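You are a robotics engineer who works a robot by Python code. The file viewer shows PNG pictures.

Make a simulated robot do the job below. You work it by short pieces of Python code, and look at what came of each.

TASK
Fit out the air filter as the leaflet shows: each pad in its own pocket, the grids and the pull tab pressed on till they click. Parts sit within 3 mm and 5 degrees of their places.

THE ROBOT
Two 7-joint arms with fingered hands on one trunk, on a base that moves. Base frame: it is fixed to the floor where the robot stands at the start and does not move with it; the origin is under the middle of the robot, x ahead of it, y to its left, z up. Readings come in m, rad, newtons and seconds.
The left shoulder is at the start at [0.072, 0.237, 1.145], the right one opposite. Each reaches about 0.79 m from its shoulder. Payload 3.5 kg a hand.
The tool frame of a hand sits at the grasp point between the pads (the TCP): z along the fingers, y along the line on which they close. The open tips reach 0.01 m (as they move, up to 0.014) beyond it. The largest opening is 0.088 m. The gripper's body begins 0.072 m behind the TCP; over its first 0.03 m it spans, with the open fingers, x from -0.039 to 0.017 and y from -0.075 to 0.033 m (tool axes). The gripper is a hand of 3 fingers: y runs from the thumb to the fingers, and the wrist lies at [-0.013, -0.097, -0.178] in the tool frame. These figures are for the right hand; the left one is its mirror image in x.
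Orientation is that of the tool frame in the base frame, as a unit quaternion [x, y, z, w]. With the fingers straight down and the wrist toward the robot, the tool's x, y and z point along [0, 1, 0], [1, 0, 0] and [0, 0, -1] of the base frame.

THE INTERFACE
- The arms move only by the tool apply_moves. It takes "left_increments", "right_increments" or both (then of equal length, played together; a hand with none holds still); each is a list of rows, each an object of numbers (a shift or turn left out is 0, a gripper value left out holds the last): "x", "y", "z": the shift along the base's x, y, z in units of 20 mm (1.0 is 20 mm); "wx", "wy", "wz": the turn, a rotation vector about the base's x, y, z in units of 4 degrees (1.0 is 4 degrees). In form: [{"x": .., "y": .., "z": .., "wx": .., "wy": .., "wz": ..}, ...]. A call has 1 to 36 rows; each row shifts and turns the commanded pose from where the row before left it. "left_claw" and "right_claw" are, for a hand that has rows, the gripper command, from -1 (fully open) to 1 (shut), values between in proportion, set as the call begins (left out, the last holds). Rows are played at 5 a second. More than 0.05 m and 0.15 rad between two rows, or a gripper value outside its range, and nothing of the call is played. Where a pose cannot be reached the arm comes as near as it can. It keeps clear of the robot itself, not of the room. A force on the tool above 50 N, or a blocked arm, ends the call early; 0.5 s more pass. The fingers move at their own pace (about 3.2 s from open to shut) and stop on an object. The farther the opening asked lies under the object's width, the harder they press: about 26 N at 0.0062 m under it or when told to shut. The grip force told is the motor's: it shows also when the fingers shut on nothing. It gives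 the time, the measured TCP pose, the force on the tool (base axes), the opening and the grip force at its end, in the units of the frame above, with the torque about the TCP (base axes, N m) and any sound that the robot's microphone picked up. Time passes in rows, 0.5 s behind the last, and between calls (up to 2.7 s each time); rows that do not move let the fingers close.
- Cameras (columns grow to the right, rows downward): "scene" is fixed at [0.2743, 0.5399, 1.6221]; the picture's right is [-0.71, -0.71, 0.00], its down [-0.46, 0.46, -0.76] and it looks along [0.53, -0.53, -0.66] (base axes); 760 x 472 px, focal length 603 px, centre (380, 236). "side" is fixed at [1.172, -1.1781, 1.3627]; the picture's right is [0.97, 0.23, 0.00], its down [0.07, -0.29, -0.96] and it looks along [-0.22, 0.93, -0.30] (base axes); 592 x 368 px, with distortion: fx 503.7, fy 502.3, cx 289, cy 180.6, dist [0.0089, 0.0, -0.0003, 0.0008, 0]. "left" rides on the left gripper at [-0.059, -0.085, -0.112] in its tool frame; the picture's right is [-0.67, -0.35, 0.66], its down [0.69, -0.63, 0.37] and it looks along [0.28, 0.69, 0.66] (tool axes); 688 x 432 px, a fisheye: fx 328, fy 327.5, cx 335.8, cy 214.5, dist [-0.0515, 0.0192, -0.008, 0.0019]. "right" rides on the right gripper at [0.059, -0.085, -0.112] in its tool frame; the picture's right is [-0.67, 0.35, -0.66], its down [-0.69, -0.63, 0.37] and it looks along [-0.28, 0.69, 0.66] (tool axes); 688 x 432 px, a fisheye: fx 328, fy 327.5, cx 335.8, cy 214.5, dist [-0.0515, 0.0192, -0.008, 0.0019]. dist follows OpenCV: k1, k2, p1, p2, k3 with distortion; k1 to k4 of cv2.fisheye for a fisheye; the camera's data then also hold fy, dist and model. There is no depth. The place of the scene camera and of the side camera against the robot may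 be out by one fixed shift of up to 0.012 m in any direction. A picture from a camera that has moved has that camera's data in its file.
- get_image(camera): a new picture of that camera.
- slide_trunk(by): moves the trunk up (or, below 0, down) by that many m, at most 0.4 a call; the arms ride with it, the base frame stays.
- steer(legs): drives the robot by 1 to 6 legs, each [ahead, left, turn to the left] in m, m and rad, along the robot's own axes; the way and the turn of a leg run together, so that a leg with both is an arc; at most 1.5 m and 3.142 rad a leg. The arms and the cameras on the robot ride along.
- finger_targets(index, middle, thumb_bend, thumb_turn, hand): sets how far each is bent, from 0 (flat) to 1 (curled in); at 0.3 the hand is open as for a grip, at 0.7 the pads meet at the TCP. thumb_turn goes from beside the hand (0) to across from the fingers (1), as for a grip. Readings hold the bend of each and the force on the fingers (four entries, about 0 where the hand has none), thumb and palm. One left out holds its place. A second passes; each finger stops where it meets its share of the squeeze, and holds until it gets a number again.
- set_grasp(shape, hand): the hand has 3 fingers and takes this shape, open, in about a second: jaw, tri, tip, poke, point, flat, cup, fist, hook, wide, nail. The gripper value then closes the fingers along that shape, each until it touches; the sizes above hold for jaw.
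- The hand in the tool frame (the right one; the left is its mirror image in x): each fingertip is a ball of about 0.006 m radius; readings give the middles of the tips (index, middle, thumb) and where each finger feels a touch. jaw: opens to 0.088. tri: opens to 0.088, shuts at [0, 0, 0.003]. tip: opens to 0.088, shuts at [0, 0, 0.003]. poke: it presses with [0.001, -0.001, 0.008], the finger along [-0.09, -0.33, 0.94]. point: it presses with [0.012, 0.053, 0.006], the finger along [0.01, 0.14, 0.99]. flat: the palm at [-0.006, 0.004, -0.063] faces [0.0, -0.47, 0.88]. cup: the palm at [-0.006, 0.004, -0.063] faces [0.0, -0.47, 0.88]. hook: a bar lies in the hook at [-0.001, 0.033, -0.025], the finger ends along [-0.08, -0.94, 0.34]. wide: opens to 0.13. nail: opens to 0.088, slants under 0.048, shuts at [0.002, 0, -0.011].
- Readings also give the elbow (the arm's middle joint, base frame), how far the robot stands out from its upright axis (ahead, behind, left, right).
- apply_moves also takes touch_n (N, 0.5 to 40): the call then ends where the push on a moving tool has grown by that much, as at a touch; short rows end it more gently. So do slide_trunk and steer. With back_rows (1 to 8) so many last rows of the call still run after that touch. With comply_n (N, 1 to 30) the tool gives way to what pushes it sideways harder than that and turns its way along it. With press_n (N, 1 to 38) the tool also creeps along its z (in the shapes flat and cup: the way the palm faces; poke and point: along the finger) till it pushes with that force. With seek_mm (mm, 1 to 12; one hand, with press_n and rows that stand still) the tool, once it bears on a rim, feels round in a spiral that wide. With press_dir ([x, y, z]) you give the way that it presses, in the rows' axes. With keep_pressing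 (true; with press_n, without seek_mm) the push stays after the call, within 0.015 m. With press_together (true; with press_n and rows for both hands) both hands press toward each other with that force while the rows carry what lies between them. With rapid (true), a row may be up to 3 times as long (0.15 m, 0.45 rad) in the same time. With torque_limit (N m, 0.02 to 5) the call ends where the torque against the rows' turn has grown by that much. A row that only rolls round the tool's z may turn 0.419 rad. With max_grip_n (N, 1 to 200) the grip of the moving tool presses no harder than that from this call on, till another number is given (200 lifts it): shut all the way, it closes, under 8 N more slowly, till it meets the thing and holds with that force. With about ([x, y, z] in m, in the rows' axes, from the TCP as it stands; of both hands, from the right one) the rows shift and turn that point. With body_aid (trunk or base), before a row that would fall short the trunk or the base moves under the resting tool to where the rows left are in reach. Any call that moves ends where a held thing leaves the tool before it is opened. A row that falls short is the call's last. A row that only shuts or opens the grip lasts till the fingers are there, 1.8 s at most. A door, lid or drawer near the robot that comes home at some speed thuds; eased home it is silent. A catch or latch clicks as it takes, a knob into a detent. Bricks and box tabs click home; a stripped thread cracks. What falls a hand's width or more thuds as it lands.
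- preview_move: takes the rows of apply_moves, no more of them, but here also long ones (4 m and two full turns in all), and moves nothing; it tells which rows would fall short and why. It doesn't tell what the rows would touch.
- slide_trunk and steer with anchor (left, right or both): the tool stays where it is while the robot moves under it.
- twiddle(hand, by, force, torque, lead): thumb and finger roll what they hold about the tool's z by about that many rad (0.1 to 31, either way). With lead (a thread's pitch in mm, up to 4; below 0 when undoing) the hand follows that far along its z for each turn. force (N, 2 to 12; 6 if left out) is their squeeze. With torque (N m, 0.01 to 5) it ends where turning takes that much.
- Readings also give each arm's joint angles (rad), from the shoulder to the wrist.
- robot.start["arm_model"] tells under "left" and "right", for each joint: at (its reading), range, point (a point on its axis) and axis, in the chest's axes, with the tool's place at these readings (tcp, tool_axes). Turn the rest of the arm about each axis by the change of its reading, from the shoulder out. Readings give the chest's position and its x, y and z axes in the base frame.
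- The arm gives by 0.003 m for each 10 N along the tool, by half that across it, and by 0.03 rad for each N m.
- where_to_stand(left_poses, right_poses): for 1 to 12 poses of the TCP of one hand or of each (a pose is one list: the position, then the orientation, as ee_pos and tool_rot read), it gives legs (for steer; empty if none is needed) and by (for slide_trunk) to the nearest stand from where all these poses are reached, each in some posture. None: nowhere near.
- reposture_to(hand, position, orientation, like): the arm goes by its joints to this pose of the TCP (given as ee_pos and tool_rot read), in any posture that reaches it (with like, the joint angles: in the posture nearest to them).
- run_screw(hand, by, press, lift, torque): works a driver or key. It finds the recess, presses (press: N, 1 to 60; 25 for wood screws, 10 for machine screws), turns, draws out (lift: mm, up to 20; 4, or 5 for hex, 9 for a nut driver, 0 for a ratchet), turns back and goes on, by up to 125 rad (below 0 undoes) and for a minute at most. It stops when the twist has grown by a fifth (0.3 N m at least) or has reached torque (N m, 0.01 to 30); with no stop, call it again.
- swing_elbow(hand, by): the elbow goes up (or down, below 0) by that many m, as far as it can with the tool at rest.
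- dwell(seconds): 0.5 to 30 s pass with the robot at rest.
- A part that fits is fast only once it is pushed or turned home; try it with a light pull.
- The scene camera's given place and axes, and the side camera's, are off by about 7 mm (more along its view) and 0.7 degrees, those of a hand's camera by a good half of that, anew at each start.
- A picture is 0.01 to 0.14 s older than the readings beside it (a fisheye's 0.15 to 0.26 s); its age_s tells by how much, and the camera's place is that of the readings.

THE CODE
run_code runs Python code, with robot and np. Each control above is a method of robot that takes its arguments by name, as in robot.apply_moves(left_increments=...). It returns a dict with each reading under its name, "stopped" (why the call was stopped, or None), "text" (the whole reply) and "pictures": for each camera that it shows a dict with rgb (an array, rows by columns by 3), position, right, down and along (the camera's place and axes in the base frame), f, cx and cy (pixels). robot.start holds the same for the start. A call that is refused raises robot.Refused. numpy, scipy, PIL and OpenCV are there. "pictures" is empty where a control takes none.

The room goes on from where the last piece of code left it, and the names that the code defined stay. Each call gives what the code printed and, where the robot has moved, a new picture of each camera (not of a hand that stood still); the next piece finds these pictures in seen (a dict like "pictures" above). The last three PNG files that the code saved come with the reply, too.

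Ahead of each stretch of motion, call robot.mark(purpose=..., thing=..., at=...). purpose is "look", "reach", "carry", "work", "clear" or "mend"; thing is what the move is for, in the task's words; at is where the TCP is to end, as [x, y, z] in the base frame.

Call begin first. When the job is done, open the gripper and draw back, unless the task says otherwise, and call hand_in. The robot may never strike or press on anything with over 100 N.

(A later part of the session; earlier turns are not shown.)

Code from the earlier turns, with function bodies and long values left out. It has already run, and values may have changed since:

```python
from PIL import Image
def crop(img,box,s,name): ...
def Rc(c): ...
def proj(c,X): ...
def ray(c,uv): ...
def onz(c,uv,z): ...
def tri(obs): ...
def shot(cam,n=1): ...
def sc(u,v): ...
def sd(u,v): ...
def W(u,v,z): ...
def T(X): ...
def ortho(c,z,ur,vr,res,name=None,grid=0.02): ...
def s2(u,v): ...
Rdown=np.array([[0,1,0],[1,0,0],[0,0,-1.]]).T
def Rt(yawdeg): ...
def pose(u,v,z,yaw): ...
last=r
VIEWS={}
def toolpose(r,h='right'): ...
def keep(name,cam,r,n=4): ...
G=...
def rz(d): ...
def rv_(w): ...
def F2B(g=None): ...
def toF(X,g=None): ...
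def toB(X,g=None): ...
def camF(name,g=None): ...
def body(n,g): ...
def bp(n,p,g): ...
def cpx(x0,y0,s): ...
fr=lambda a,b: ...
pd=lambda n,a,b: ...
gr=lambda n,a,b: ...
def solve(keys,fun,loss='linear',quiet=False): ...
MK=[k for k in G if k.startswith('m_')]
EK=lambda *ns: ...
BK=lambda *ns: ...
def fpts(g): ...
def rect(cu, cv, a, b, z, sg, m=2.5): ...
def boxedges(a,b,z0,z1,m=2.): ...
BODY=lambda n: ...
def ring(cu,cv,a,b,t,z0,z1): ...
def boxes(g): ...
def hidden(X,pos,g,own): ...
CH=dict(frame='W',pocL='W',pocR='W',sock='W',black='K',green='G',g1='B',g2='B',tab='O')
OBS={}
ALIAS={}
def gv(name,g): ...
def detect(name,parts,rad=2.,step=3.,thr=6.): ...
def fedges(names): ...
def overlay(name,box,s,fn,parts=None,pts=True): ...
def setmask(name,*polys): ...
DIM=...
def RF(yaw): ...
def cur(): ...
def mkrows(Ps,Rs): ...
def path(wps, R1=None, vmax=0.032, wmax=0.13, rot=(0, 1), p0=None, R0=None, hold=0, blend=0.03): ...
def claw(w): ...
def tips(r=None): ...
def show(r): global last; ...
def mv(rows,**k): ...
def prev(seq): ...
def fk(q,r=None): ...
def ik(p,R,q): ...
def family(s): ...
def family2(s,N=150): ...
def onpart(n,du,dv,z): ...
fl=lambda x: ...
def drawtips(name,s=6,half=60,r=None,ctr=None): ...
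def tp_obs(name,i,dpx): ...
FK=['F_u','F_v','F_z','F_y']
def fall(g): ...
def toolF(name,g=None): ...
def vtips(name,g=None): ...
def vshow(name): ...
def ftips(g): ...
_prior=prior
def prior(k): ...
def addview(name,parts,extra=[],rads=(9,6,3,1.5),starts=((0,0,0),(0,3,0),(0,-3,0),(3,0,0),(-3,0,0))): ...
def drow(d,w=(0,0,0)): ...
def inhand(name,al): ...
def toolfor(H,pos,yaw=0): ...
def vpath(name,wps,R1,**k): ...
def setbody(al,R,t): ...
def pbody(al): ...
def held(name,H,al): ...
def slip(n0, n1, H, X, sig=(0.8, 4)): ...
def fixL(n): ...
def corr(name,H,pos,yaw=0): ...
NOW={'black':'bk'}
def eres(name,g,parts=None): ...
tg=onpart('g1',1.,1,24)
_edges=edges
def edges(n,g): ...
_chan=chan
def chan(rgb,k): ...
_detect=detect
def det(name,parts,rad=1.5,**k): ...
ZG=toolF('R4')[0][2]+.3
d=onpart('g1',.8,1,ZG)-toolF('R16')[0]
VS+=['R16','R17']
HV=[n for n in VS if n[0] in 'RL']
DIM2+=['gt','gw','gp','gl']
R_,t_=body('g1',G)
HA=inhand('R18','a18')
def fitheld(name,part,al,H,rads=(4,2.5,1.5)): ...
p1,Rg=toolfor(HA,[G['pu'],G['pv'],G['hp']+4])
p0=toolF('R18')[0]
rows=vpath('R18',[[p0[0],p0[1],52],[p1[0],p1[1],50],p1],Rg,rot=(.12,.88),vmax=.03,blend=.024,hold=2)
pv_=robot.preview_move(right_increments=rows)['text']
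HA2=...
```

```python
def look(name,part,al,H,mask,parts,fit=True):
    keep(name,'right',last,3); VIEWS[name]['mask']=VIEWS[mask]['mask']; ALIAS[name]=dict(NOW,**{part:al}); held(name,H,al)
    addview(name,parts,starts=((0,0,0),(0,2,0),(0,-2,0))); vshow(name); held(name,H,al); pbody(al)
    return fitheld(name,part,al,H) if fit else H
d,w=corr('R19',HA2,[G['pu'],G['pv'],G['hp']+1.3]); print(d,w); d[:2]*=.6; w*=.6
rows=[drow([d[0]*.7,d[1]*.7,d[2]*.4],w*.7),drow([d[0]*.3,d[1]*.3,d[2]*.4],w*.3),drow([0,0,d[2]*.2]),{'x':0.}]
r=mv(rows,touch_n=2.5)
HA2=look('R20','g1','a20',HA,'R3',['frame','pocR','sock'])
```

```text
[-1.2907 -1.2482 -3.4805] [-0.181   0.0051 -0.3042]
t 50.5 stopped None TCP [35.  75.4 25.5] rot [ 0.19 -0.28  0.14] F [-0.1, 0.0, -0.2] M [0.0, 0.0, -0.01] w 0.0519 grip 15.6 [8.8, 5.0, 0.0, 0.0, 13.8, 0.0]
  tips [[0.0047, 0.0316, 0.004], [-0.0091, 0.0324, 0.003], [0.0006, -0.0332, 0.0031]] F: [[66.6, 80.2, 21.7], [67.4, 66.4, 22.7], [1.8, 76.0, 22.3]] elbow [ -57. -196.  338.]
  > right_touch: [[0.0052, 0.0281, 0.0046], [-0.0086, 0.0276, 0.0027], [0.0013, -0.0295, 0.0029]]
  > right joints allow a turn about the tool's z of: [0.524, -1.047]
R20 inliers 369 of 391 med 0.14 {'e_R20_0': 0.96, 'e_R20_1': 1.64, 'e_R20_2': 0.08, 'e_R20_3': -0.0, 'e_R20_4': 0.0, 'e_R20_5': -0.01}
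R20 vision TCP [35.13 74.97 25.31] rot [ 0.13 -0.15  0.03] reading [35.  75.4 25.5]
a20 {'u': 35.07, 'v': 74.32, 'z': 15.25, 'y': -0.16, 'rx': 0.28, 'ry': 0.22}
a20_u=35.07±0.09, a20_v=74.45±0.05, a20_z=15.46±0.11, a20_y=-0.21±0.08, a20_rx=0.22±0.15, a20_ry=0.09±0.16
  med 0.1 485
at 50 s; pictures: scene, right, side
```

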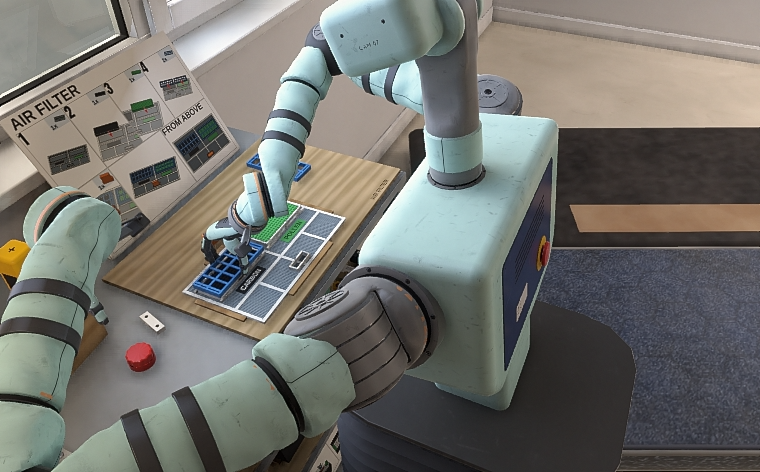

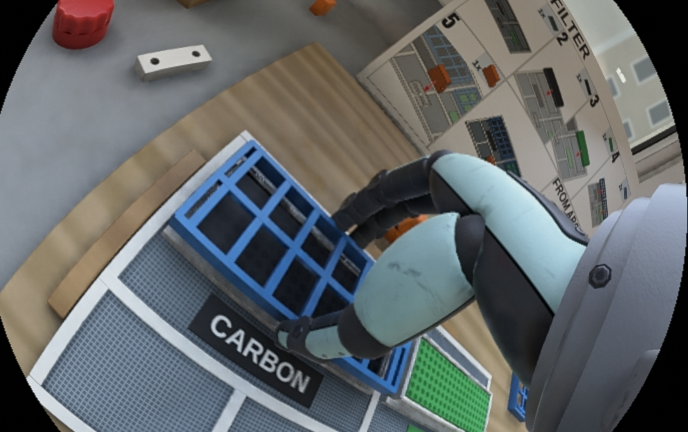

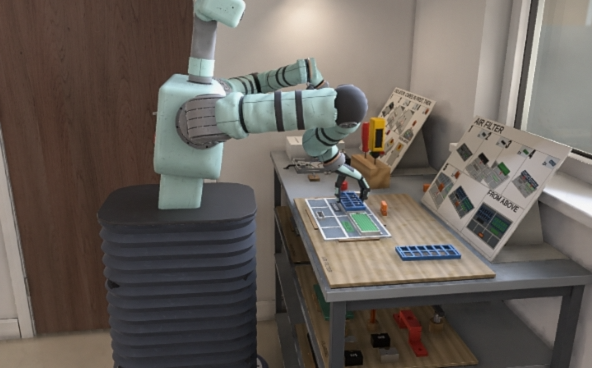

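```python
r=mv([drow([0,-.25,-.6],[0,0,.1])]+[drow([0,0,-1.])]*9+[{'x':0.}],touch_n=4)
HA3=look('R21','g1','a21',HA,'R3',['frame','pocR','sock'])
crop(VIEWS['R21']['rgb'],(130,110,430,410),4,'a.png')
```

```text
t 52.9 stopped stopped in row 9 (right hand): the force on the tool changed by as much as was asked; the commanded pose now lies on the row's line, as far along as the tool got TCP [36.8 75.9 18.5] rot [ 0.19 -0.28  0.14] F [0.6, -0.2, -2.4] M [0.0, -0.01, 0.02] w 0.0524 grip 14.4 [8.8, 5.0, 0.0, 0.0, 13.6, 0.0]
  tips [[0.0047, 0.0316, 0.004], [-0.0091, 0.0324, 0.003], [0.0006, -0.0332, 0.0031]] F: [[68.5, 80.7, 14.7], [69.3, 66.9, 15.7], [3.7, 76.4, 15.3]] elbow [ -53. -191.  335.]
  > right_touch: [[0.0052, 0.0284, 0.0038], [-0.0091, 0.0279, 0.0021], [0.0012, -0.0286, 0.0036]]
  > right joints allow a turn about the tool's z of: [0.524, -1.047]
  > heard: snap
  > stopped in row 9 (right hand): the force on the tool changed by as much as was asked; the commanded pose now lies on the row's line, as far along as the tool got
R21 inliers 419 of 443 med 0.12 {'e_R21_0': 1.51, 'e_R21_1': 0.75, 'e_R21_2': 0.58, 'e_R21_3': 0.01, 'e_R21_4': 0.06, 'e_R21_5': 0.02}
R21 vision TCP [35.58 74.3  18.93] rot [ 0.15 -0.17  0.04] reading [36.8 75.9 18.5]
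a21 {'u': 35.52, 'v': 73.65, 'z': 8.86, 'y': -0.15, 'rx': 0.31, 'ry': 0.19}
a21_u=35.18±0.09, a21_v=74.05±0.05, a21_z=9.07±0.11, a21_y=-0.45±0.08, a21_rx=0.05±0.15, a21_ry=0.07±0.16
  med 0.12 458
at 53 s; pictures: scene, right, side, a.png
```

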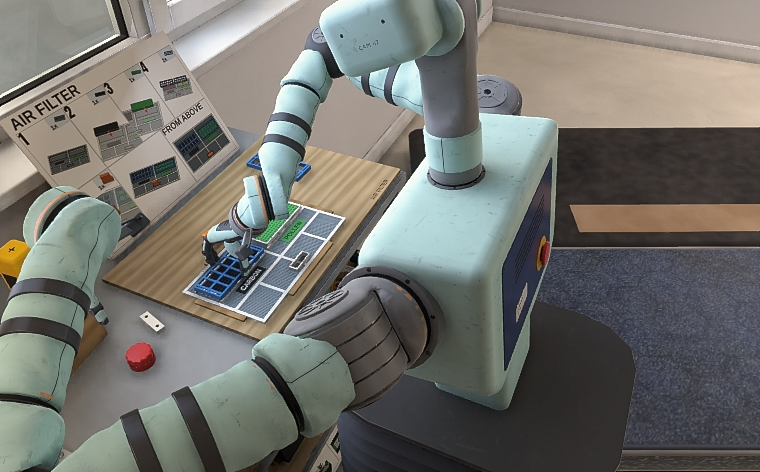

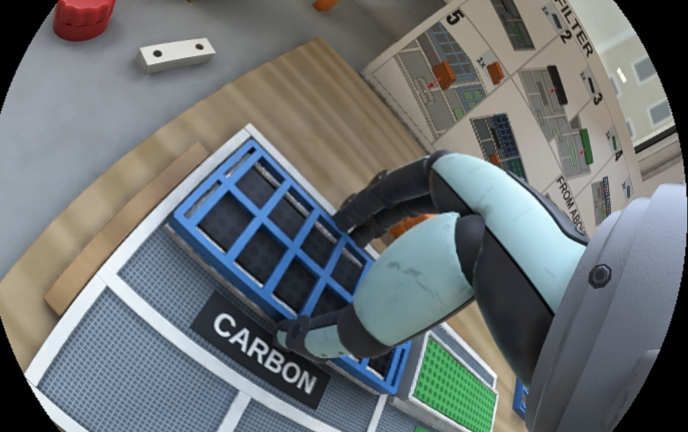

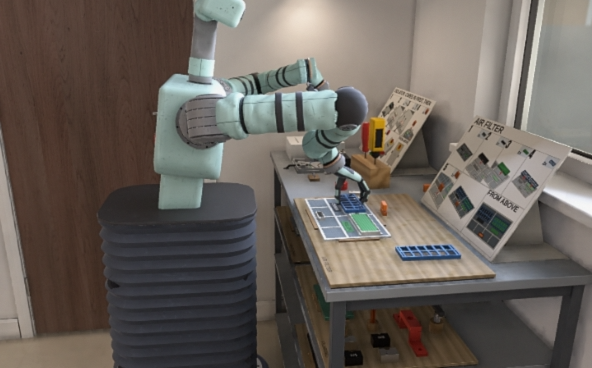

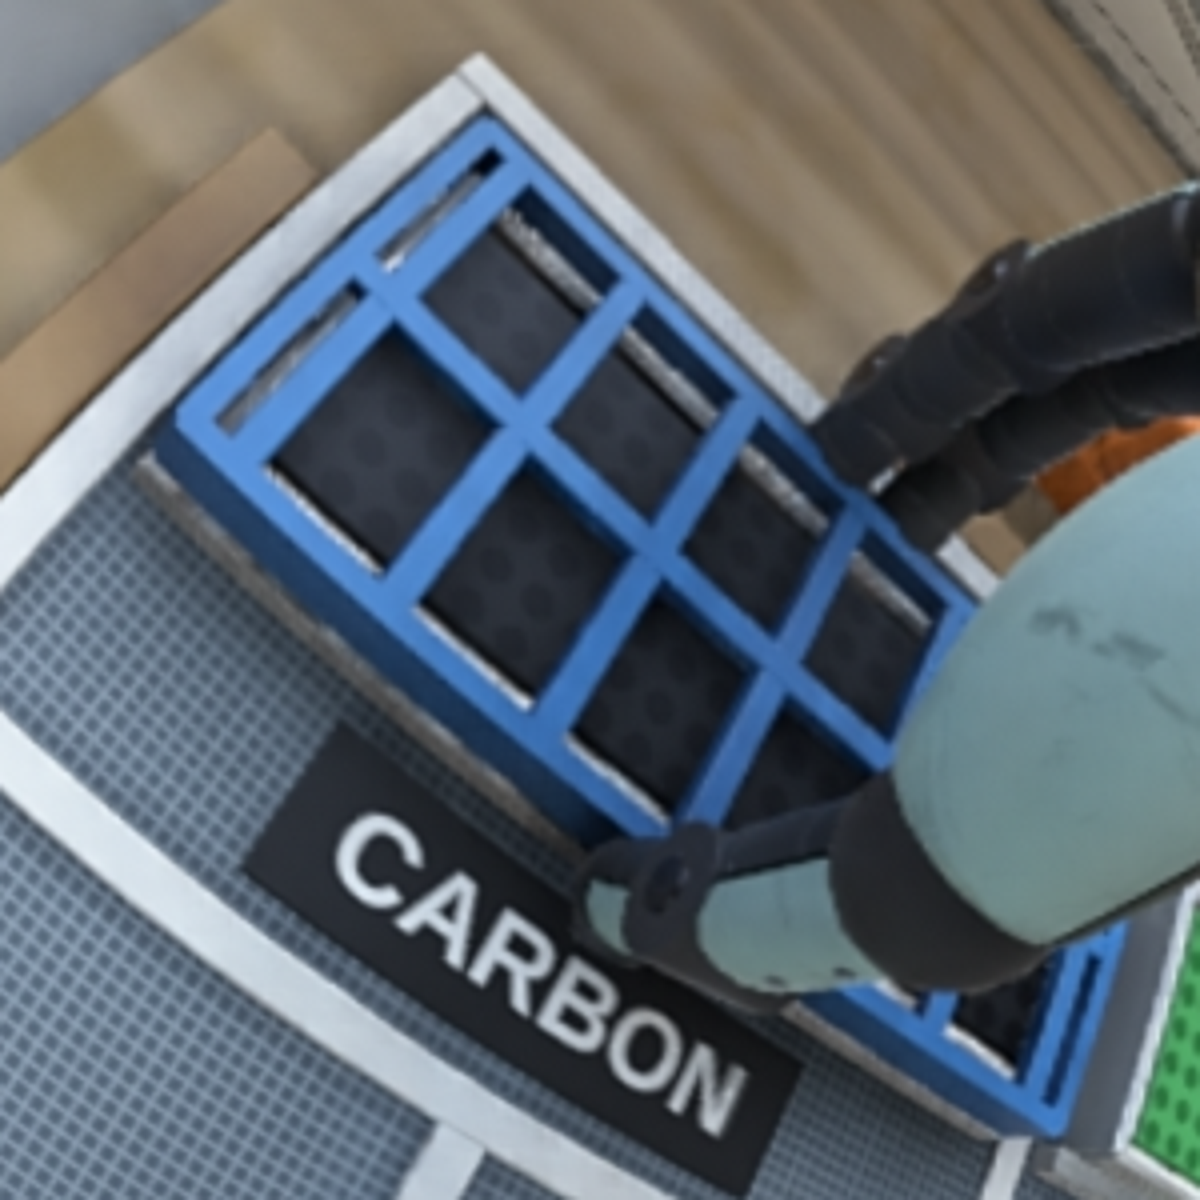

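```python
a15=cpx(130,120,4); a17=cpx(0,0,2.5)
def onplane(name,px,ax,val):
    c=camF(name); d=ray(c,px)[0]; return c['position']+d*(val-c['position'][ax])/d[ax]
print(onplane('R15',a15(108,455),0,6.4),onplane('R15',a15(130,433),0,9.6),onplane('R15',a15(404,163),0,63.6))
print(tri([(camF('R15'),a15(322,77)),(camF('R2'),(0+432/3-.5,50+1068/3-.5))]))
S21=keep('S21','scene',last,3); ALIAS['S21']=ALIAS['R21']; setmask('S21',[(195,225),(240,180),(285,180),(275,230),(255,262),(205,262)])
det('S21',['frame','sock'],2.); print(np.median(np.abs(eres('S21',G))),np.percentile(np.abs(eres('S21',G)),90))
print(last['text'])
```

```text
[ 6.4    -5.9452  7.015 ] [ 9.6    -6.1702  8.3753] [63.6    -6.2921  8.3471]
(array([62.9734,  8.2129, 10.168 ]), [1.5203, 1.5203])
0.1357506620073196 0.2735783703853747
time: 52.9
left_ee_pos: [0.9368, 0.4516, 1.0403]
left_tool_rot: [0.567, 0.823, -0.001, 0.0]
left_ft_force: [-0.1, 0.5, -0.1]
left_wrist_torque: [-0.01, 0.03, 0.0]
left_grip_width: 0.0873
left_finger_force: 0.0
left_shape: jaw
left_bend: [0.3, 0.3, 0.3, 0.97]
left_finger forces: [0.0, 0.0, 0.0, 0.1, 0.0, 0.0]
left_fingertips: [[-0.0051, 0.0491, 0.0017], [0.009, 0.0504, 0.0029], [-0.0005, -0.0502, 0.0007]]
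left_joint angles: [1.066, 1.382, -0.572, 2.231, 1.73, -1.801, 1.621]
left_elbow: [0.6158, 0.5907, 1.1496]
right_ee_pos: [1.0248, 0.1875, 0.8712]
right_tool_rot: [0.565, 0.825, 0.003, 0.0]
right_ft_force: [0.6, -0.2, -2.4]
right_wrist_torque: [0.0, -0.01, 0.02]
right_grip_width: 0.0524
right_finger_force: 14.4
right_shape: jaw
right_bend: [0.47, 0.47, 0.46, 0.99]
right_finger forces: [8.8, 5.0, 0.0, 0.0, 13.6, 0.0]
right_fingertips: [[0.0047, 0.0316, 0.004], [-0.0091, 0.0324, 0.003], [0.0006, -0.0332, 0.0031]]
right_touch: [[0.0052, 0.0284, 0.0038], [-0.0091, 0.0279, 0.0021], [0.0012, -0.0286, 0.0036]]
right_joint angles: [1.765, 0.653, -1.778, 2.03, 1.251, -1.52, 2.438]
right_elbow: [1.0366, -0.0944, 1.1876]
right joints allow a turn about the tool's z of: [0.524, -1.047]
trunk travel left (down, up): [-0.22, 0.234]
robot x, y, heading: [0.5834, 0.0455, 0.358]
stands out: [0.537, 0.247, 0.569, 0.358]
chest position: [0.6009, 0.0534, 1.1426]
chest axes: [[0.925, 0.3496, -0.1487], [-0.3537, 0.9354, -0.001], [0.1387, 0.0535, 0.9889]]
heard: snap
stopped in row 9 (right hand): the force on the tool changed by as much as was asked; the commanded pose now lies on the row's line, as far along as the tool got
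at 53 s; pictures: none, as the robot has not moved
```

```python
robot.mark(purpose='work',thing='press the first grid home and try it',at=fl(last['right_ee_pos']))
r=mv([{'x':0.}]*6,press_n=12)
HA3=look('R22','g1','a22',HA3,'R3',['frame','pocR','sock'])
```

```text
t 54.2 stopped None TCP [35.4 75.  17.6] rot [-0.02 -0.57  0.04] F [0.4, 1.5, 11.3] M [0.01, -0.05, 0.0] w 0.0512 grip 14.8 [9.0, 5.6, 0.0, 0.0, 14.4, 0.0]
  tips [[0.0047, 0.0316, 0.004], [-0.0091, 0.0324, 0.003], [0.0014, -0.033, 0.0018]] F: [[67.1, 79.7, 14.0], [67.9, 65.9, 15.0], [2.5, 76.4, 15.5]] elbow [ -53. -194.  331.]
  > left_mean force: [0.01, 0.06, -0.06]
  > right_mean force: [0.22, 1.42, 9.68]
  > right_touch: [[0.0053, 0.0282, 0.0043], [-0.0089, 0.0281, 0.0035], [0.0011, -0.0292, 0.0013]]
  > right joints allow a turn about the tool's z of: [0.524, -3.491]
R22 inliers 404 of 423 med 0.13 {'e_R22_0': 1.85, 'e_R22_1': 0.57, 'e_R22_2': 0.89, 'e_R22_3': 0.06, 'e_R22_4': 0.07, 'e_R22_5': -0.02}
R22 vision TCP [35.52 74.18 17.26] rot [ 0.19 -0.42  0.02] reading [35.4 75.  17.6]
a22 {'u': 35.16, 'v': 73.94, 'z': 7.4, 'y': -0.47, 'rx': 0.1, 'ry': -0.18}
a22_u=35.24±0.09, a22_v=74.06±0.05, a22_z=8.88±0.11, a22_y=-0.45±0.08, a22_rx=-0.01±0.15, a22_ry=0.15±0.16
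  med 0.14 460
at 54 s; pictures: scene, side
```

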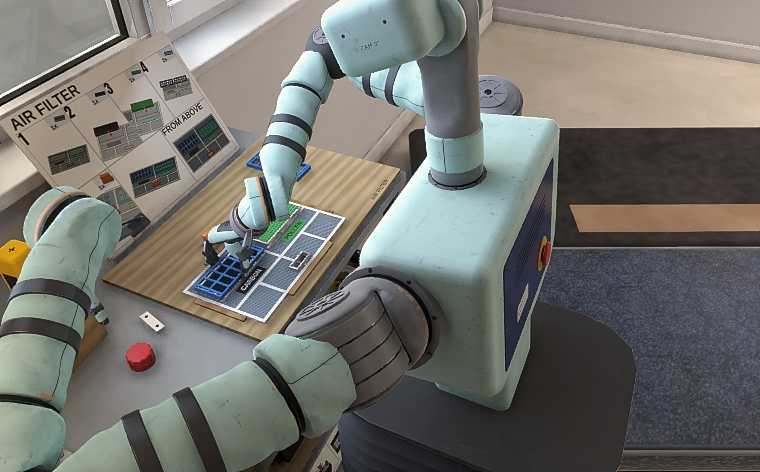

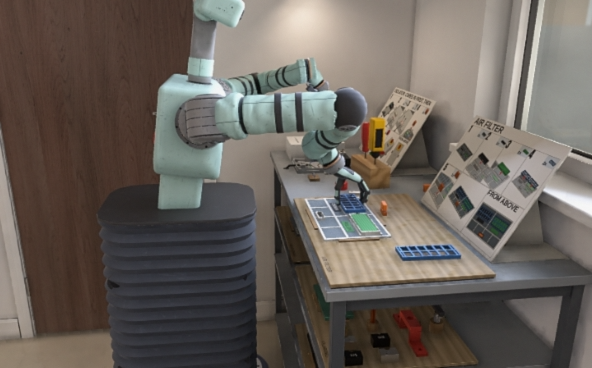

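```python
r=mv([{'x':0.}]*5,press_n=2.5,press_dir=[0,0,1])
HA4=look('R23','g1','a23',HA,'R3',['frame','pocR','sock'])
```

```text
t 55.5 stopped None TCP [36.7 73.6 22.6] rot [ 0.04 -0.25 -0.02] F [0.5, -0.5, -1.0] M [0.01, -0.04, -0.02] w 0.0512 grip 15.5 [9.0, 5.2, 0.1, 0.1, 14.2, 0.1]
  tips [[0.0047, 0.0316, 0.004], [-0.0091, 0.0324, 0.003], [0.0014, -0.033, 0.0018]] F: [[68.3, 78.3, 18.8], [69.1, 64.5, 19.8], [3.7, 75.0, 20.7]] elbow [ -55. -193.  338.]
  > left_mean force: [0.01, -0.05, 0.3]
  > right_mean force: [0.0, 0.48, 1.2]
  > right_touch: [[0.005, 0.0279, 0.0043], [-0.0087, 0.0275, 0.0033], [0.0008, -0.0294, 0.0029]]
  > right joints allow a turn about the tool's z of: [0.524, -1.047]
R23 inliers 265 of 365 med 0.32 {'e_R23_0': 0.97, 'e_R23_1': 0.63, 'e_R23_2': -3.01, 'e_R23_3': -0.17, 'e_R23_4': -0.04, 'e_R23_5': 0.05}
R23 vision TCP [35.35 74.1  19.88] rot [-0.02 -0.29  0.02] reading [36.7 73.6 22.6]
a23 {'u': 35.31, 'v': 73.42, 'z': 9.81, 'y': -0.17, 'rx': 0.14, 'ry': 0.08}
a23_u=35.02±0.09, a23_v=73.77±0.05, a23_z=10.14±0.11, a23_y=-0.35±0.08, a23_rx=0.96±0.15, a23_ry=0.05±0.16
  med 0.13 459
at 55 s; pictures: scene, right, side
```

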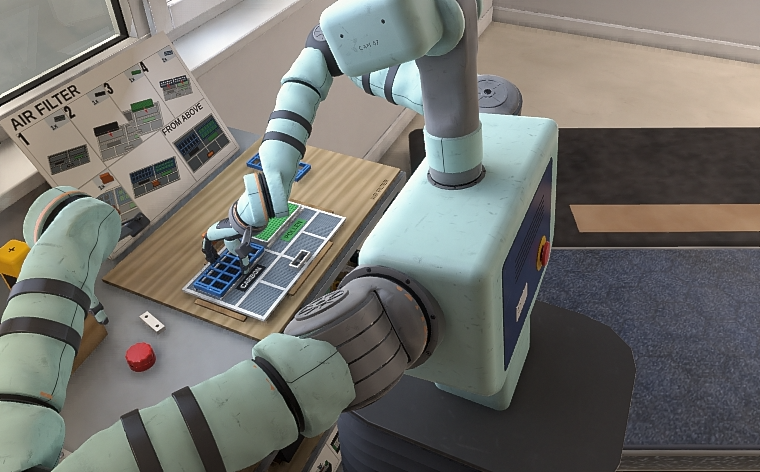

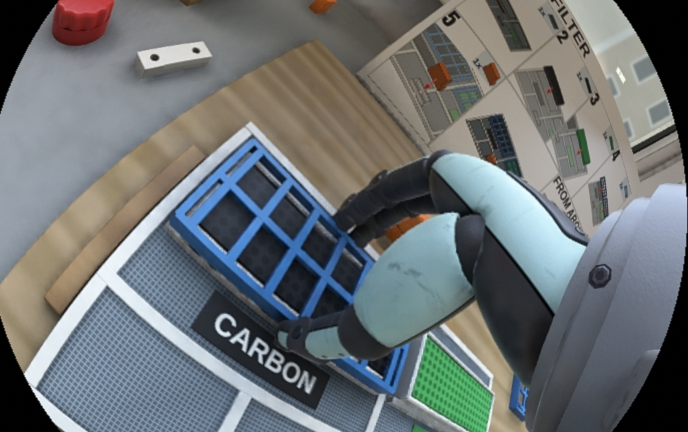

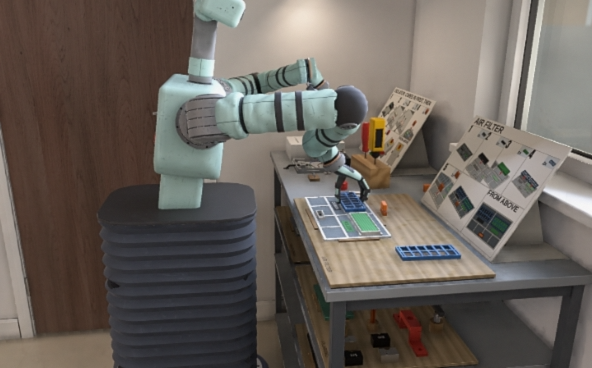

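```python
FREE=set(['R23'])
def prior(k):
    if k.startswith('e_'):
        f=k.split('_')[1] in FREE
        return (10 if f else 1.6) if int(k[-1])<3 else (5 if f else .08)
    return _prior(k)
ALIAS['R23']['g1']='a22'
addview('R23',['frame','pocR','sock'],rads=(9,6,3,2,1.5)); vshow('R23'); ALIAS['R23']['g1']='a23'; fitheld('R23','g1','a23',HA)
S23=keep('S23','scene',last,3)
a=np.array(Image.fromarray(S21['rgb']).crop((175,190,360,330)).resize((740,560),Image.BICUBIC)); b=np.array(Image.fromarray(S23['rgb']).crop((175,190,360,330)).resize((740,560),Image.BICUBIC))
Image.fromarray(np.hstack([a,b])).save('a.png')
```

```text
R23 inliers 393 of 414 med 0.14 {'e_R23_0': 1.37, 'e_R23_1': 2.96, 'e_R23_2': -5.0, 'e_R23_3': -1.09, 'e_R23_4': 0.01, 'e_R23_5': -0.05}
R23 vision TCP [35.55 74.51 18.76] rot [-0.94 -0.24 -0.08] reading [36.7 73.6 22.6]
a23_u=35.21±0.09, a23_v=74.03±0.05, a23_z=9.03±0.11, a23_y=-0.45±0.08, a23_rx=0.04±0.15, a23_ry=0.10±0.16
  med 0.13 459
at 55 s; pictures: a.png
```

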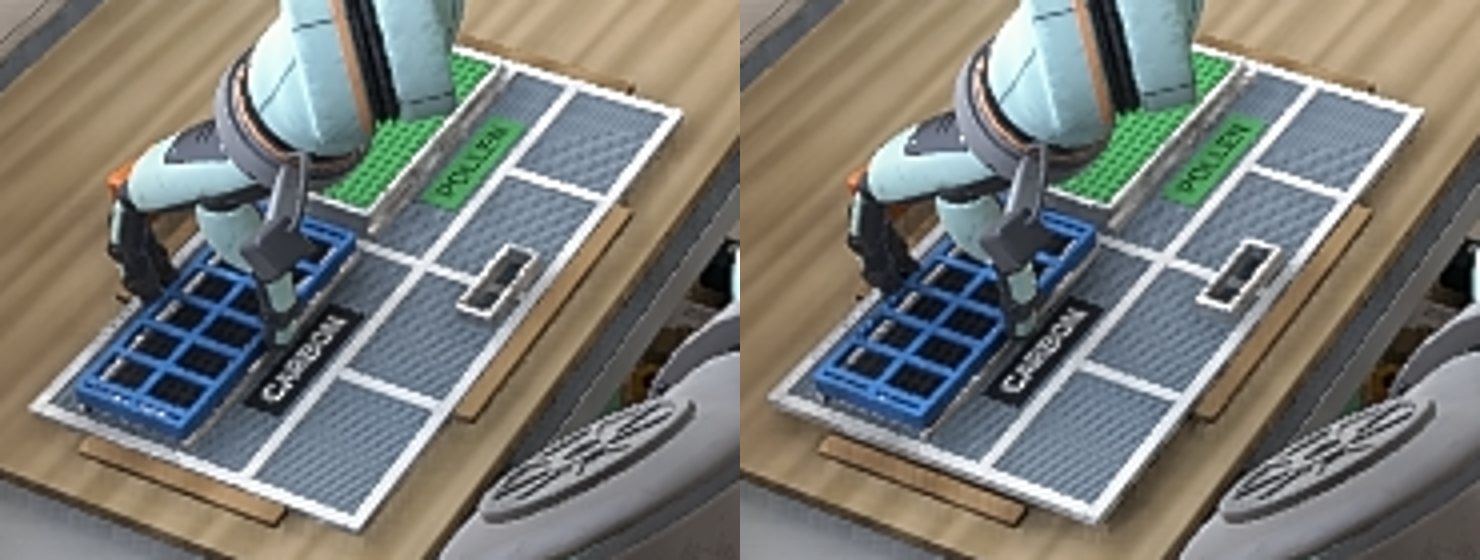

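```python
r=mv([drow([0,0,-1.])]*7+[{'x':0.}],touch_n=4)
FREE.add('R24'); HA4=look('R24','g1','a24',HA,'R3',['frame','pocR','sock'])
def framecheck(name,*masks):
    keep(name,'scene',last,3); ALIAS[name]=dict(NOW); setmask(name,*masks)
    det(name,['frame','sock'],2.); e=np.abs(eres(name,G)); print('scene residual',np.median(e).round(2),np.percentile(e,90).round(2),len(e))
    FREE.add(name); ks=[f'e_{name}_{i}' for i in(0,1,5)]; c0=camF(name); solve(ks,fedges([name]),'r',quiet=True); c1=camF(name)
    print('frame shift',(c0['position']+Rc(c0).T@Rc(c1)@(-c1['position'])).round(2),'yaw',round(-G[ks[2]],2),'res',np.median(np.abs(eres(name,G))).round(2))
NOW['g1']='a22'; framecheck('S24',[(195,225),(240,180),(285,180),(275,230),(255,262),(205,262)])
```

```text
t 57.6 stopped stopped in row 8 (right hand): the force on the tool changed by as much as was asked; the commanded pose now lies on the row's line, as far along as the tool got TCP [34.8 74.6 18.1] rot [ 0.04 -0.25 -0.02] F [-0.5, -0.6, 1.9] M [0.05, -0.06, -0.03] w 0.0508 grip 14.9 [9.0, 5.5, 0.0, 0.0, 14.2, 0.0]
  tips [[0.0045, 0.0318, 0.004], [-0.0092, 0.0317, 0.0036], [-0.0007, -0.0332, 0.0019]] F: [[66.6, 79.1, 14.3], [66.5, 65.4, 14.7], [1.6, 74.0, 16.1]] elbow [ -53. -195.  333.]
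  > right_touch: [[0.005, 0.0278, 0.0045], [-0.0087, 0.0279, 0.0033], [0.0, -0.0294, 0.0014]]
  > right joints allow a turn about the tool's z of: [0.524, -1.047]
  > stopped in row 8 (right hand): the force on the tool changed by as much as was asked; the commanded pose now lies on the row's line, as far along as the tool got
R24 inliers 429 of 442 med 0.14 {'e_R24_0': 1.33, 'e_R24_1': 1.85, 'e_R24_2': -0.28, 'e_R24_3': 0.1, 'e_R24_4': 0.02, 'e_R24_5': -0.29}
R24 vision TCP [35.2  74.53 18.46] rot [ 0.17 -0.25 -0.19] reading [34.8 74.6 18.1]
a24 {'u': 35.15, 'v': 73.88, 'z': 8.4, 'y': -0.38, 'rx': 0.33, 'ry': 0.12}
a24_u=35.21±0.09, a24_v=74.02±0.05, a24_z=9.05±0.11, a24_y=-0.44±0.08, a24_rx=0.04±0.15, a24_ry=0.14±0.16
  med 0.13 453
scene residual 0.27 0.53 343
frame shift [-0.59 -0.51  0.  ] yaw 0.19 res 0.07
at 58 s; pictures: scene, right, side
```

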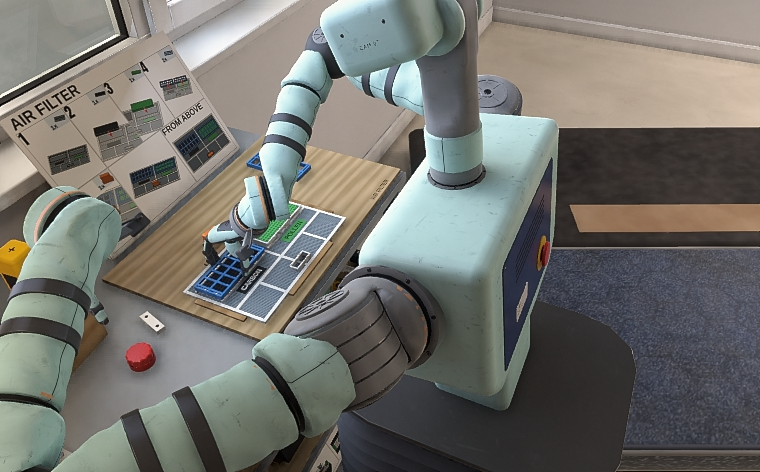

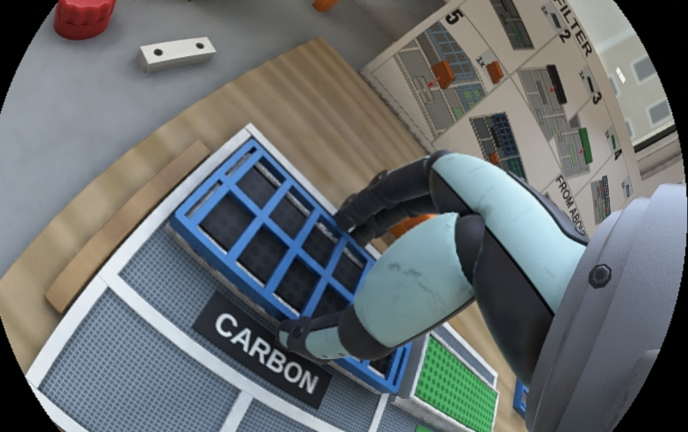

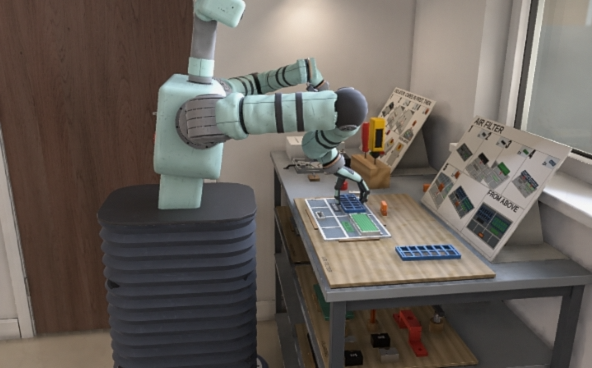

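```python
GOLD=dict(G)
def moveframe(du,dv,dy,bodies):
    s=rz(G['F_y'])@[du,dv,0]; G['F_u']+=s[0]; G['F_v']+=s[1]; G['F_y']+=dy
    for n in bodies:
        p=rz(-dy)@[G[n+'_u']-du,G[n+'_v']-dv,0]; G[n+'_u'],G[n+'_v']=p[0],p[1]; G[n+'_y']-=dy
moveframe(-.59,-.51,.19,['g2','tab']); addview('R24',['frame','pocR','sock']); vshow('R24')
tg=onpart('g2',.5,1,24); p0=toolF('R24')[0]; Rg=rz(G['g2_y']+.2)@Rdown
rows=vpath('R24',[[p0[0],p0[1],66],[tg[0],tg[1],60],tg],Rg,rot=(.12,.88),vmax=.032,wmax=.135,blend=.028,hold=2); print(len(rows))
print(robot.preview_move(right_increments=rows)['text'])
back=path([[tg[0],tg[1],55],[35,-73,55],[35,-73,28]],RF(0),p0=toB(tg),R0=F2B()[0]@Rg,rot=(.1,.9),wmax=.145,blend=.024); print(len(back))
print(robot.preview_move(right_increments=rows[:-2]+back)['text'])
```

```text
R24 inliers 395 of 409 med 0.14 {'e_R24_0': 0.3, 'e_R24_1': 1.18, 'e_R24_2': -0.27, 'e_R24_3': 0.11, 'e_R24_4': 0.02, 'e_R24_5': -0.09}
R24 vision TCP [35.2  74.55 18.47] rot [ 0.18 -0.25 -0.18] reading [35.6 75.  18.1]
19
every row is in reach
right fingertips at the last pose, as now bent (base frame): [[1.219, -0.054, 0.872], [1.233, -0.05, 0.872], [1.245, -0.114, 0.874]]
16
every row is in reach
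right fingertips at the last pose, as now bent (base frame): [[1.105, 0.064, 0.876], [1.11, 0.051, 0.876], [1.046, 0.035, 0.878]]
at 58 s; pictures: scene, side
```

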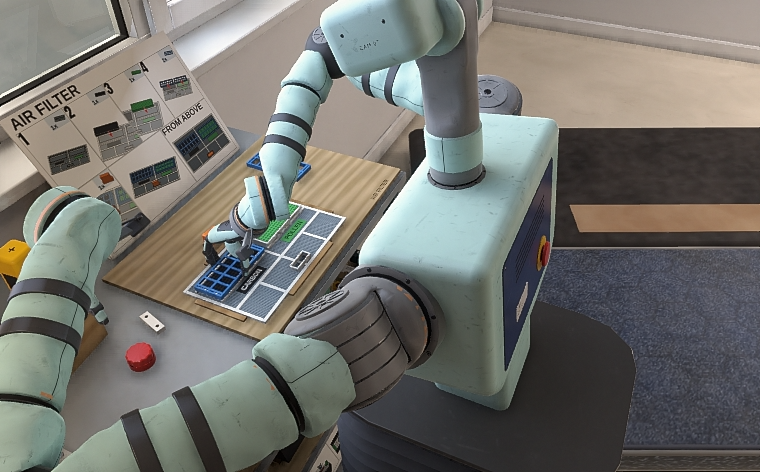

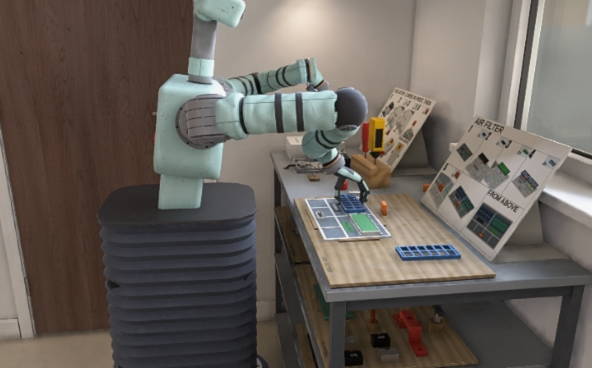

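```python
robot.mark(purpose='clear',thing='first grid',at=fl(np.array(last['right_ee_pos'])+[0,0,.002]))
r=mv([{'x':0.},{'x':0.},drow([0,0,.5]),drow([0,0,1.5])],right_claw=claw(71))
if last['right_grip_width']>.064:
    rows=path([[p0[0],p0[1],66],[tg[0],tg[1],60],tg],F2B()[0]@Rg,p0=toB(p0+[0,0,1.5]),R0=F2B()[0]@toolF('R24')[1],rot=(.12,.88),vmax=.032,wmax=.135,blend=.028,hold=2)
    robot.mark(purpose='reach',thing='second grid',at=fl(toB(tg-[0,0,14])))
    r=mv(rows); print(r['right_joint angles'],r['chest position'])
    R25=keep('R25','right',last); VIEWS['R25']['mask']=VIEWS['R15']['mask']; ALIAS['R25']=dict(NOW)
    addview('R25',['frame','pocR','sock','tab','g1','g2'],BK('g2')); vshow('R25'); R_,t_=body('g2',G); print((vtips('R25')-t_)@R_)
    overlay('R25',(0,0,520,432),2.5,'a.png')
```

```text
t 59.5 stopped None TCP [34.  74.4 20.3] rot [-0.06 -0.32 -0.05] F [0.3, -1.0, -0.5] M [0.01, -0.01, 0.03] w 0.0727 grip 0.1 [0.1, 0.1, 0.0, 0.0, 0.0, 0.0]
  tips [[0.0043, 0.0411, 0.0046], [-0.0088, 0.0418, 0.0041], [0.0, -0.0426, 0.003]] F: [[75.1, 78.6, 16.0], [75.8, 65.5, 16.5], [-8.6, 74.4, 17.1]] elbow [ -54. -191.  334.]
  > right joints allow a turn about the tool's z of: [0.524, -1.047]
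t 64.0 stopped None TCP [ 136.  -251.8   24.1] rot [-0.25 -0.08 87.76] F [-0.4, -0.2, -0.1] M [0.02, 0.02, 0.01] w 0.0727 grip 0.0 [0.0, 0.1, 0.0, 0.0, 0.0, 0.0]
  tips [[0.0059, 0.0414, 0.0045], [-0.0088, 0.0418, 0.0041], [-0.0003, -0.0417, 0.0041]] F: [[131.7, -210.2, 19.7], [146.4, -210.4, 20.1], [134.7, -293.5, 20.0]] elbow [-142. -346.  246.]
  > left_mean force: [-0.02, -0.03, -0.15]
  > right_mean force: [-0.25, -0.2, 0.16]
  > right joints allow a turn about the tool's z of: [1.047, -0.524]
[1.166, 1.098, -1.045, 0.977, 2.641, -1.628, -1.07] [0.6022, 0.0523, 1.1433]
R25 inliers 665 of 744 med 0.17 {'e_R25_0': 1.7, 'e_R25_1': -1.2, 'e_R25_2': -0.52, 'e_R25_3': 0.03, 'e_R25_4': -0.05, 'e_R25_5': 0.01, 'g2_u': 135.61, 'g2_v': -252.23, 'g2_y': 87.3}
R25 vision TCP [ 136.69 -253.77   23.73] rot [-0.18 -0.02 87.63] reading [ 136.  -251.8   24.1]
[[ 39.8835   4.9843  19.2327]
 [ 40.3689  -9.7119  19.6778]
 [-43.1792  -1.6985  19.6156]]
at 64 s; pictures: scene, right, side, a.png
```

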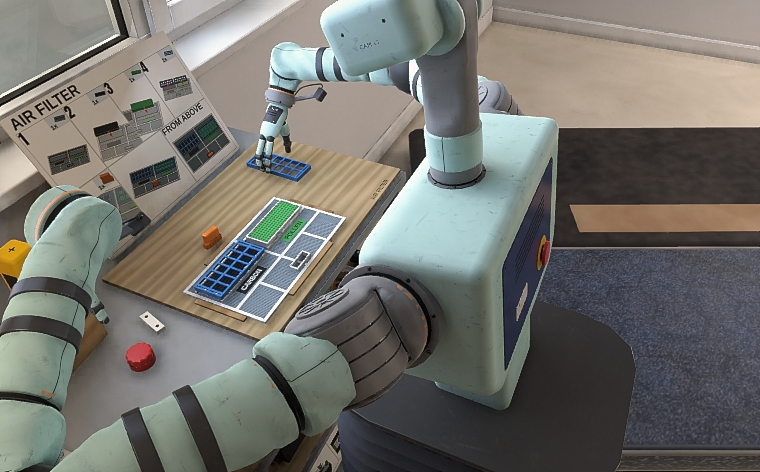

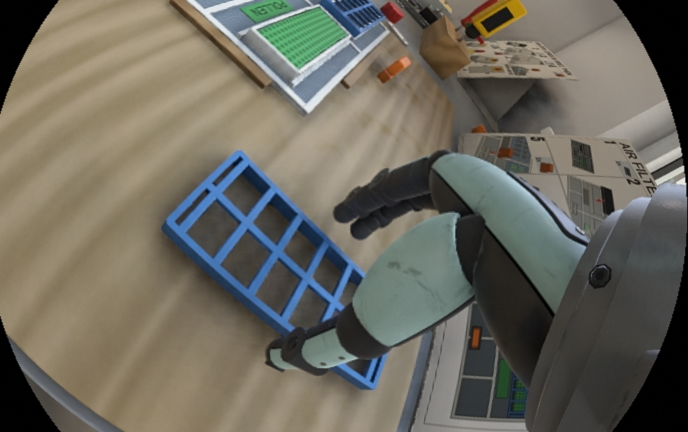

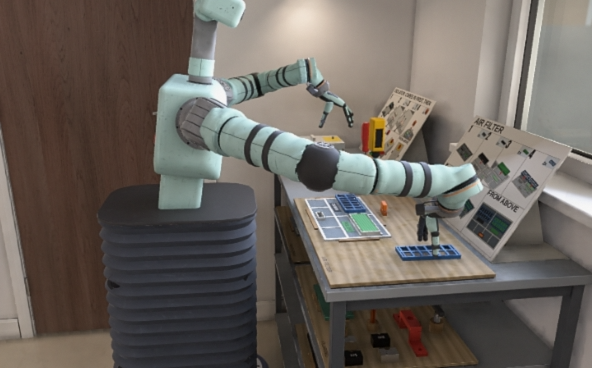

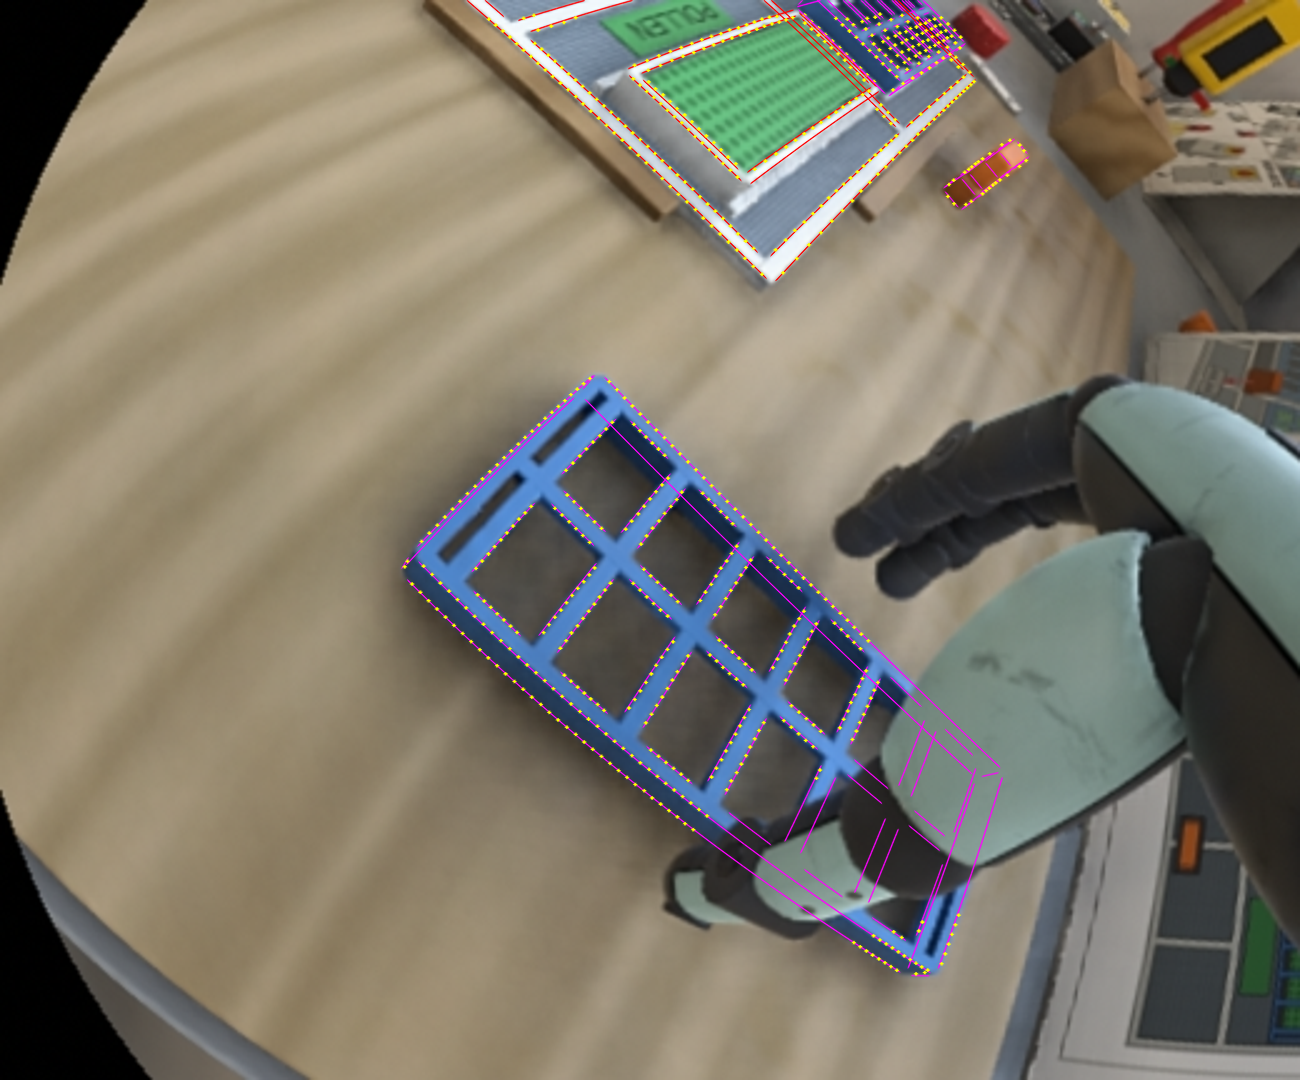

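```python
d=onpart('g2',0,1,10.3)-toolF('R25')[0]; d[:2]*=.7; print(d)
rows=[drow([d[0]*.6,d[1]*.6,d[2]*.2]),drow([d[0]*.4,d[1]*.4,d[2]*.28])]+[drow([0,0,d[2]*f]) for f in(.25,.15,.07,.05)]
r=mv(rows,touch_n=3)
r=mv([{'x':0.}]*6,right_claw=1.,max_grip_n=15)
R26=keep('R26','right',last); VIEWS['R26']['mask']=VIEWS['R3']['mask']
for a in 'uvy': G['c26_'+a]=G['g2_'+a]
ALIAS['R26']=dict(NOW,g2='c26'); addview('R26',['frame','pocR','tab','g2'],BK('c26')); vshow('R26')
HC=inhand('R26','c26'); print(HC)
p1,Rg=toolfor(HC,[G['pu'],-G['pv'],G['hp']+4]); p0=toolF('R26')[0]; print(p1)
rows=vpath('R26',[[p0[0],p0[1],54],[p1[0],p1[1],52],p1],Rg,rot=(.1,.86),vmax=.03,wmax=.125,blend=.024,hold=2); print(len(rows))
pv_=robot.preview_move(right_increments=rows)['text']; print(pv_)
if 'short' not in pv_ and .047<last['right_grip_width']<.057 and last['right_finger forces'][4]>8 and p0[2]<11.5:
    robot.mark(purpose='carry',thing='second grid onto the POLLEN pocket',at=fl(toB(p1-[0,0,9.5])))
    r=mv(rows); print(r['right_joint angles'],r['chest position'])
    HC2=look('R27','g2','c27',HC,'R3',['frame','sock','g1'])
    overlay('R27',(0,0,540,432),2.5,'a.png',['frame','sock','pocR','g1','g2'])
```

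```text
[ -1.4495   1.108  -13.4328]
t 65.4 stopped None TCP [ 134.4 -249.9    9.1] rot [-0.02 -0.11 87.76] F [-0.1, -0.5, -0.4] M [0.0, 0.01, -0.02] w 0.0727 grip 0.1 [0.0, 0.0, 0.0, 0.0, 0.0, 0.0]
  tips [[0.0059, 0.0414, 0.0045], [-0.0088, 0.0418, 0.0041], [-0.0003, -0.0417, 0.0041]] F: [[130.1, -208.3, 4.7], [144.8, -208.5, 5.1], [133.0, -291.6, 5.0]] elbow [-147. -348.  235.]
  > right joints allow a turn about the tool's z of: [1.047, -0.524]
t 68.0 stopped None TCP [ 134.4 -249.7    9.1] rot [-0.02 -0.11 87.76] F [0.8, 0.2, -0.7] M [0.03, -0.03, 0.02] w 0.0513 grip 14.7 [8.5, 5.8, 0.0, 0.0, 14.2, 0.1]
  tips [[0.0047, 0.0332, 0.0036], [-0.01, 0.0332, 0.0028], [0.001, -0.0324, 0.0033]] F: [[131.0, -216.4, 5.6], [145.7, -217.0, 6.4], [132.2, -282.1, 5.8]] elbow [-147. -348.  235.]
  > left_mean force: [0.15, 0.03, 0.04]
  > right_mean force: [0.09, 0.05, -0.08]
  > right_touch: [[0.0057, 0.029, 0.0049], [-0.0098, 0.0293, 0.0026], [0.001, -0.0271, 0.0035]]
  > right joints allow a turn about the tool's z of: [1.047, -0.524]
R26 inliers 539 of 602 med 0.17 {'e_R26_0': -0.35, 'e_R26_1': 0.84, 'e_R26_2': 0.77, 'e_R26_3': 0.05, 'e_R26_4': -0.01, 'e_R26_5': -0.05, 'c26_u': 135.91, 'c26_v': -249.68, 'c26_y': 86.52}
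R26 vision TCP [ 133.36 -250.39   10.26] rot [-0.03 -0.15 87.71] reading [ 134.4 -249.7    9.1]
(array([[-0.0207,  0.9998, -0.0006],
       [ 0.9998,  0.0207,  0.0026],
       [ 0.0026, -0.0005, -1.    ]]), array([-2.5127,  0.7862, 10.2667]))
[ 34.1106 -71.5377  28.5362]
20
every row is in reach
right fingertips at the last pose, as now bent (base frame): [[1.103, 0.066, 0.877], [1.109, 0.052, 0.878], [1.045, 0.038, 0.878]]
t 72.1 stopped None TCP [ 32.7 -70.4  29. ] rot [-0.1  -0.06  1.09] F [0.1, 0.6, 0.1] M [0.01, -0.01, 0.0] w 0.0512 grip 15.6 [8.6, 5.8, 0.1, 0.0, 14.0, 0.1]
  tips [[0.0047, 0.0332, 0.0036], [-0.01, 0.0332, 0.0028], [0.001, -0.0324, 0.0033]] F: [[65.8, -65.1, 25.5], [66.1, -79.8, 26.3], [0.3, -70.0, 25.7]] elbow [-148. -357.  255.]
  > left_mean force: [-0.15, 0.4, 0.13]
  > right_mean force: [0.04, -0.56, -0.28]
  > right_touch: [[0.0049, 0.0283, 0.0038], [-0.01, 0.0287, 0.0031], [0.0015, -0.0277, 0.003]]
  > right joints allow a turn about the tool's z of: [0.698, -5.411]
[1.18, 1.147, -1.237, 2.264, 1.133, -1.588, 1.944] [0.6014, 0.052, 1.1426]
R27 inliers 888 of 910 med 0.14 {'e_R27_0': 0.44, 'e_R27_1': 0.1, 'e_R27_2': 0.89, 'e_R27_3': -0.1, 'e_R27_4': 0.03, 'e_R27_5': 0.02}
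R27 vision TCP [ 32.74 -70.22  28.92] rot [-0.03  0.1   1.1 ] reading [ 32.7 -70.4  29. ]
c27 {'u': 33.56, 'v': -72.72, 'z': 18.66, 'y': -0.09, 'rx': 0.0, 'ry': 0.24}
c27_u=33.74±0.10, c27_v=-72.60±0.05, c27_z=18.49±0.11, c27_y=-0.06±0.08, c27_rx=0.07±0.14, c27_ry=0.11±0.16
  med 0.09 474
at 72 s; pictures: scene, right, side, a.png
```

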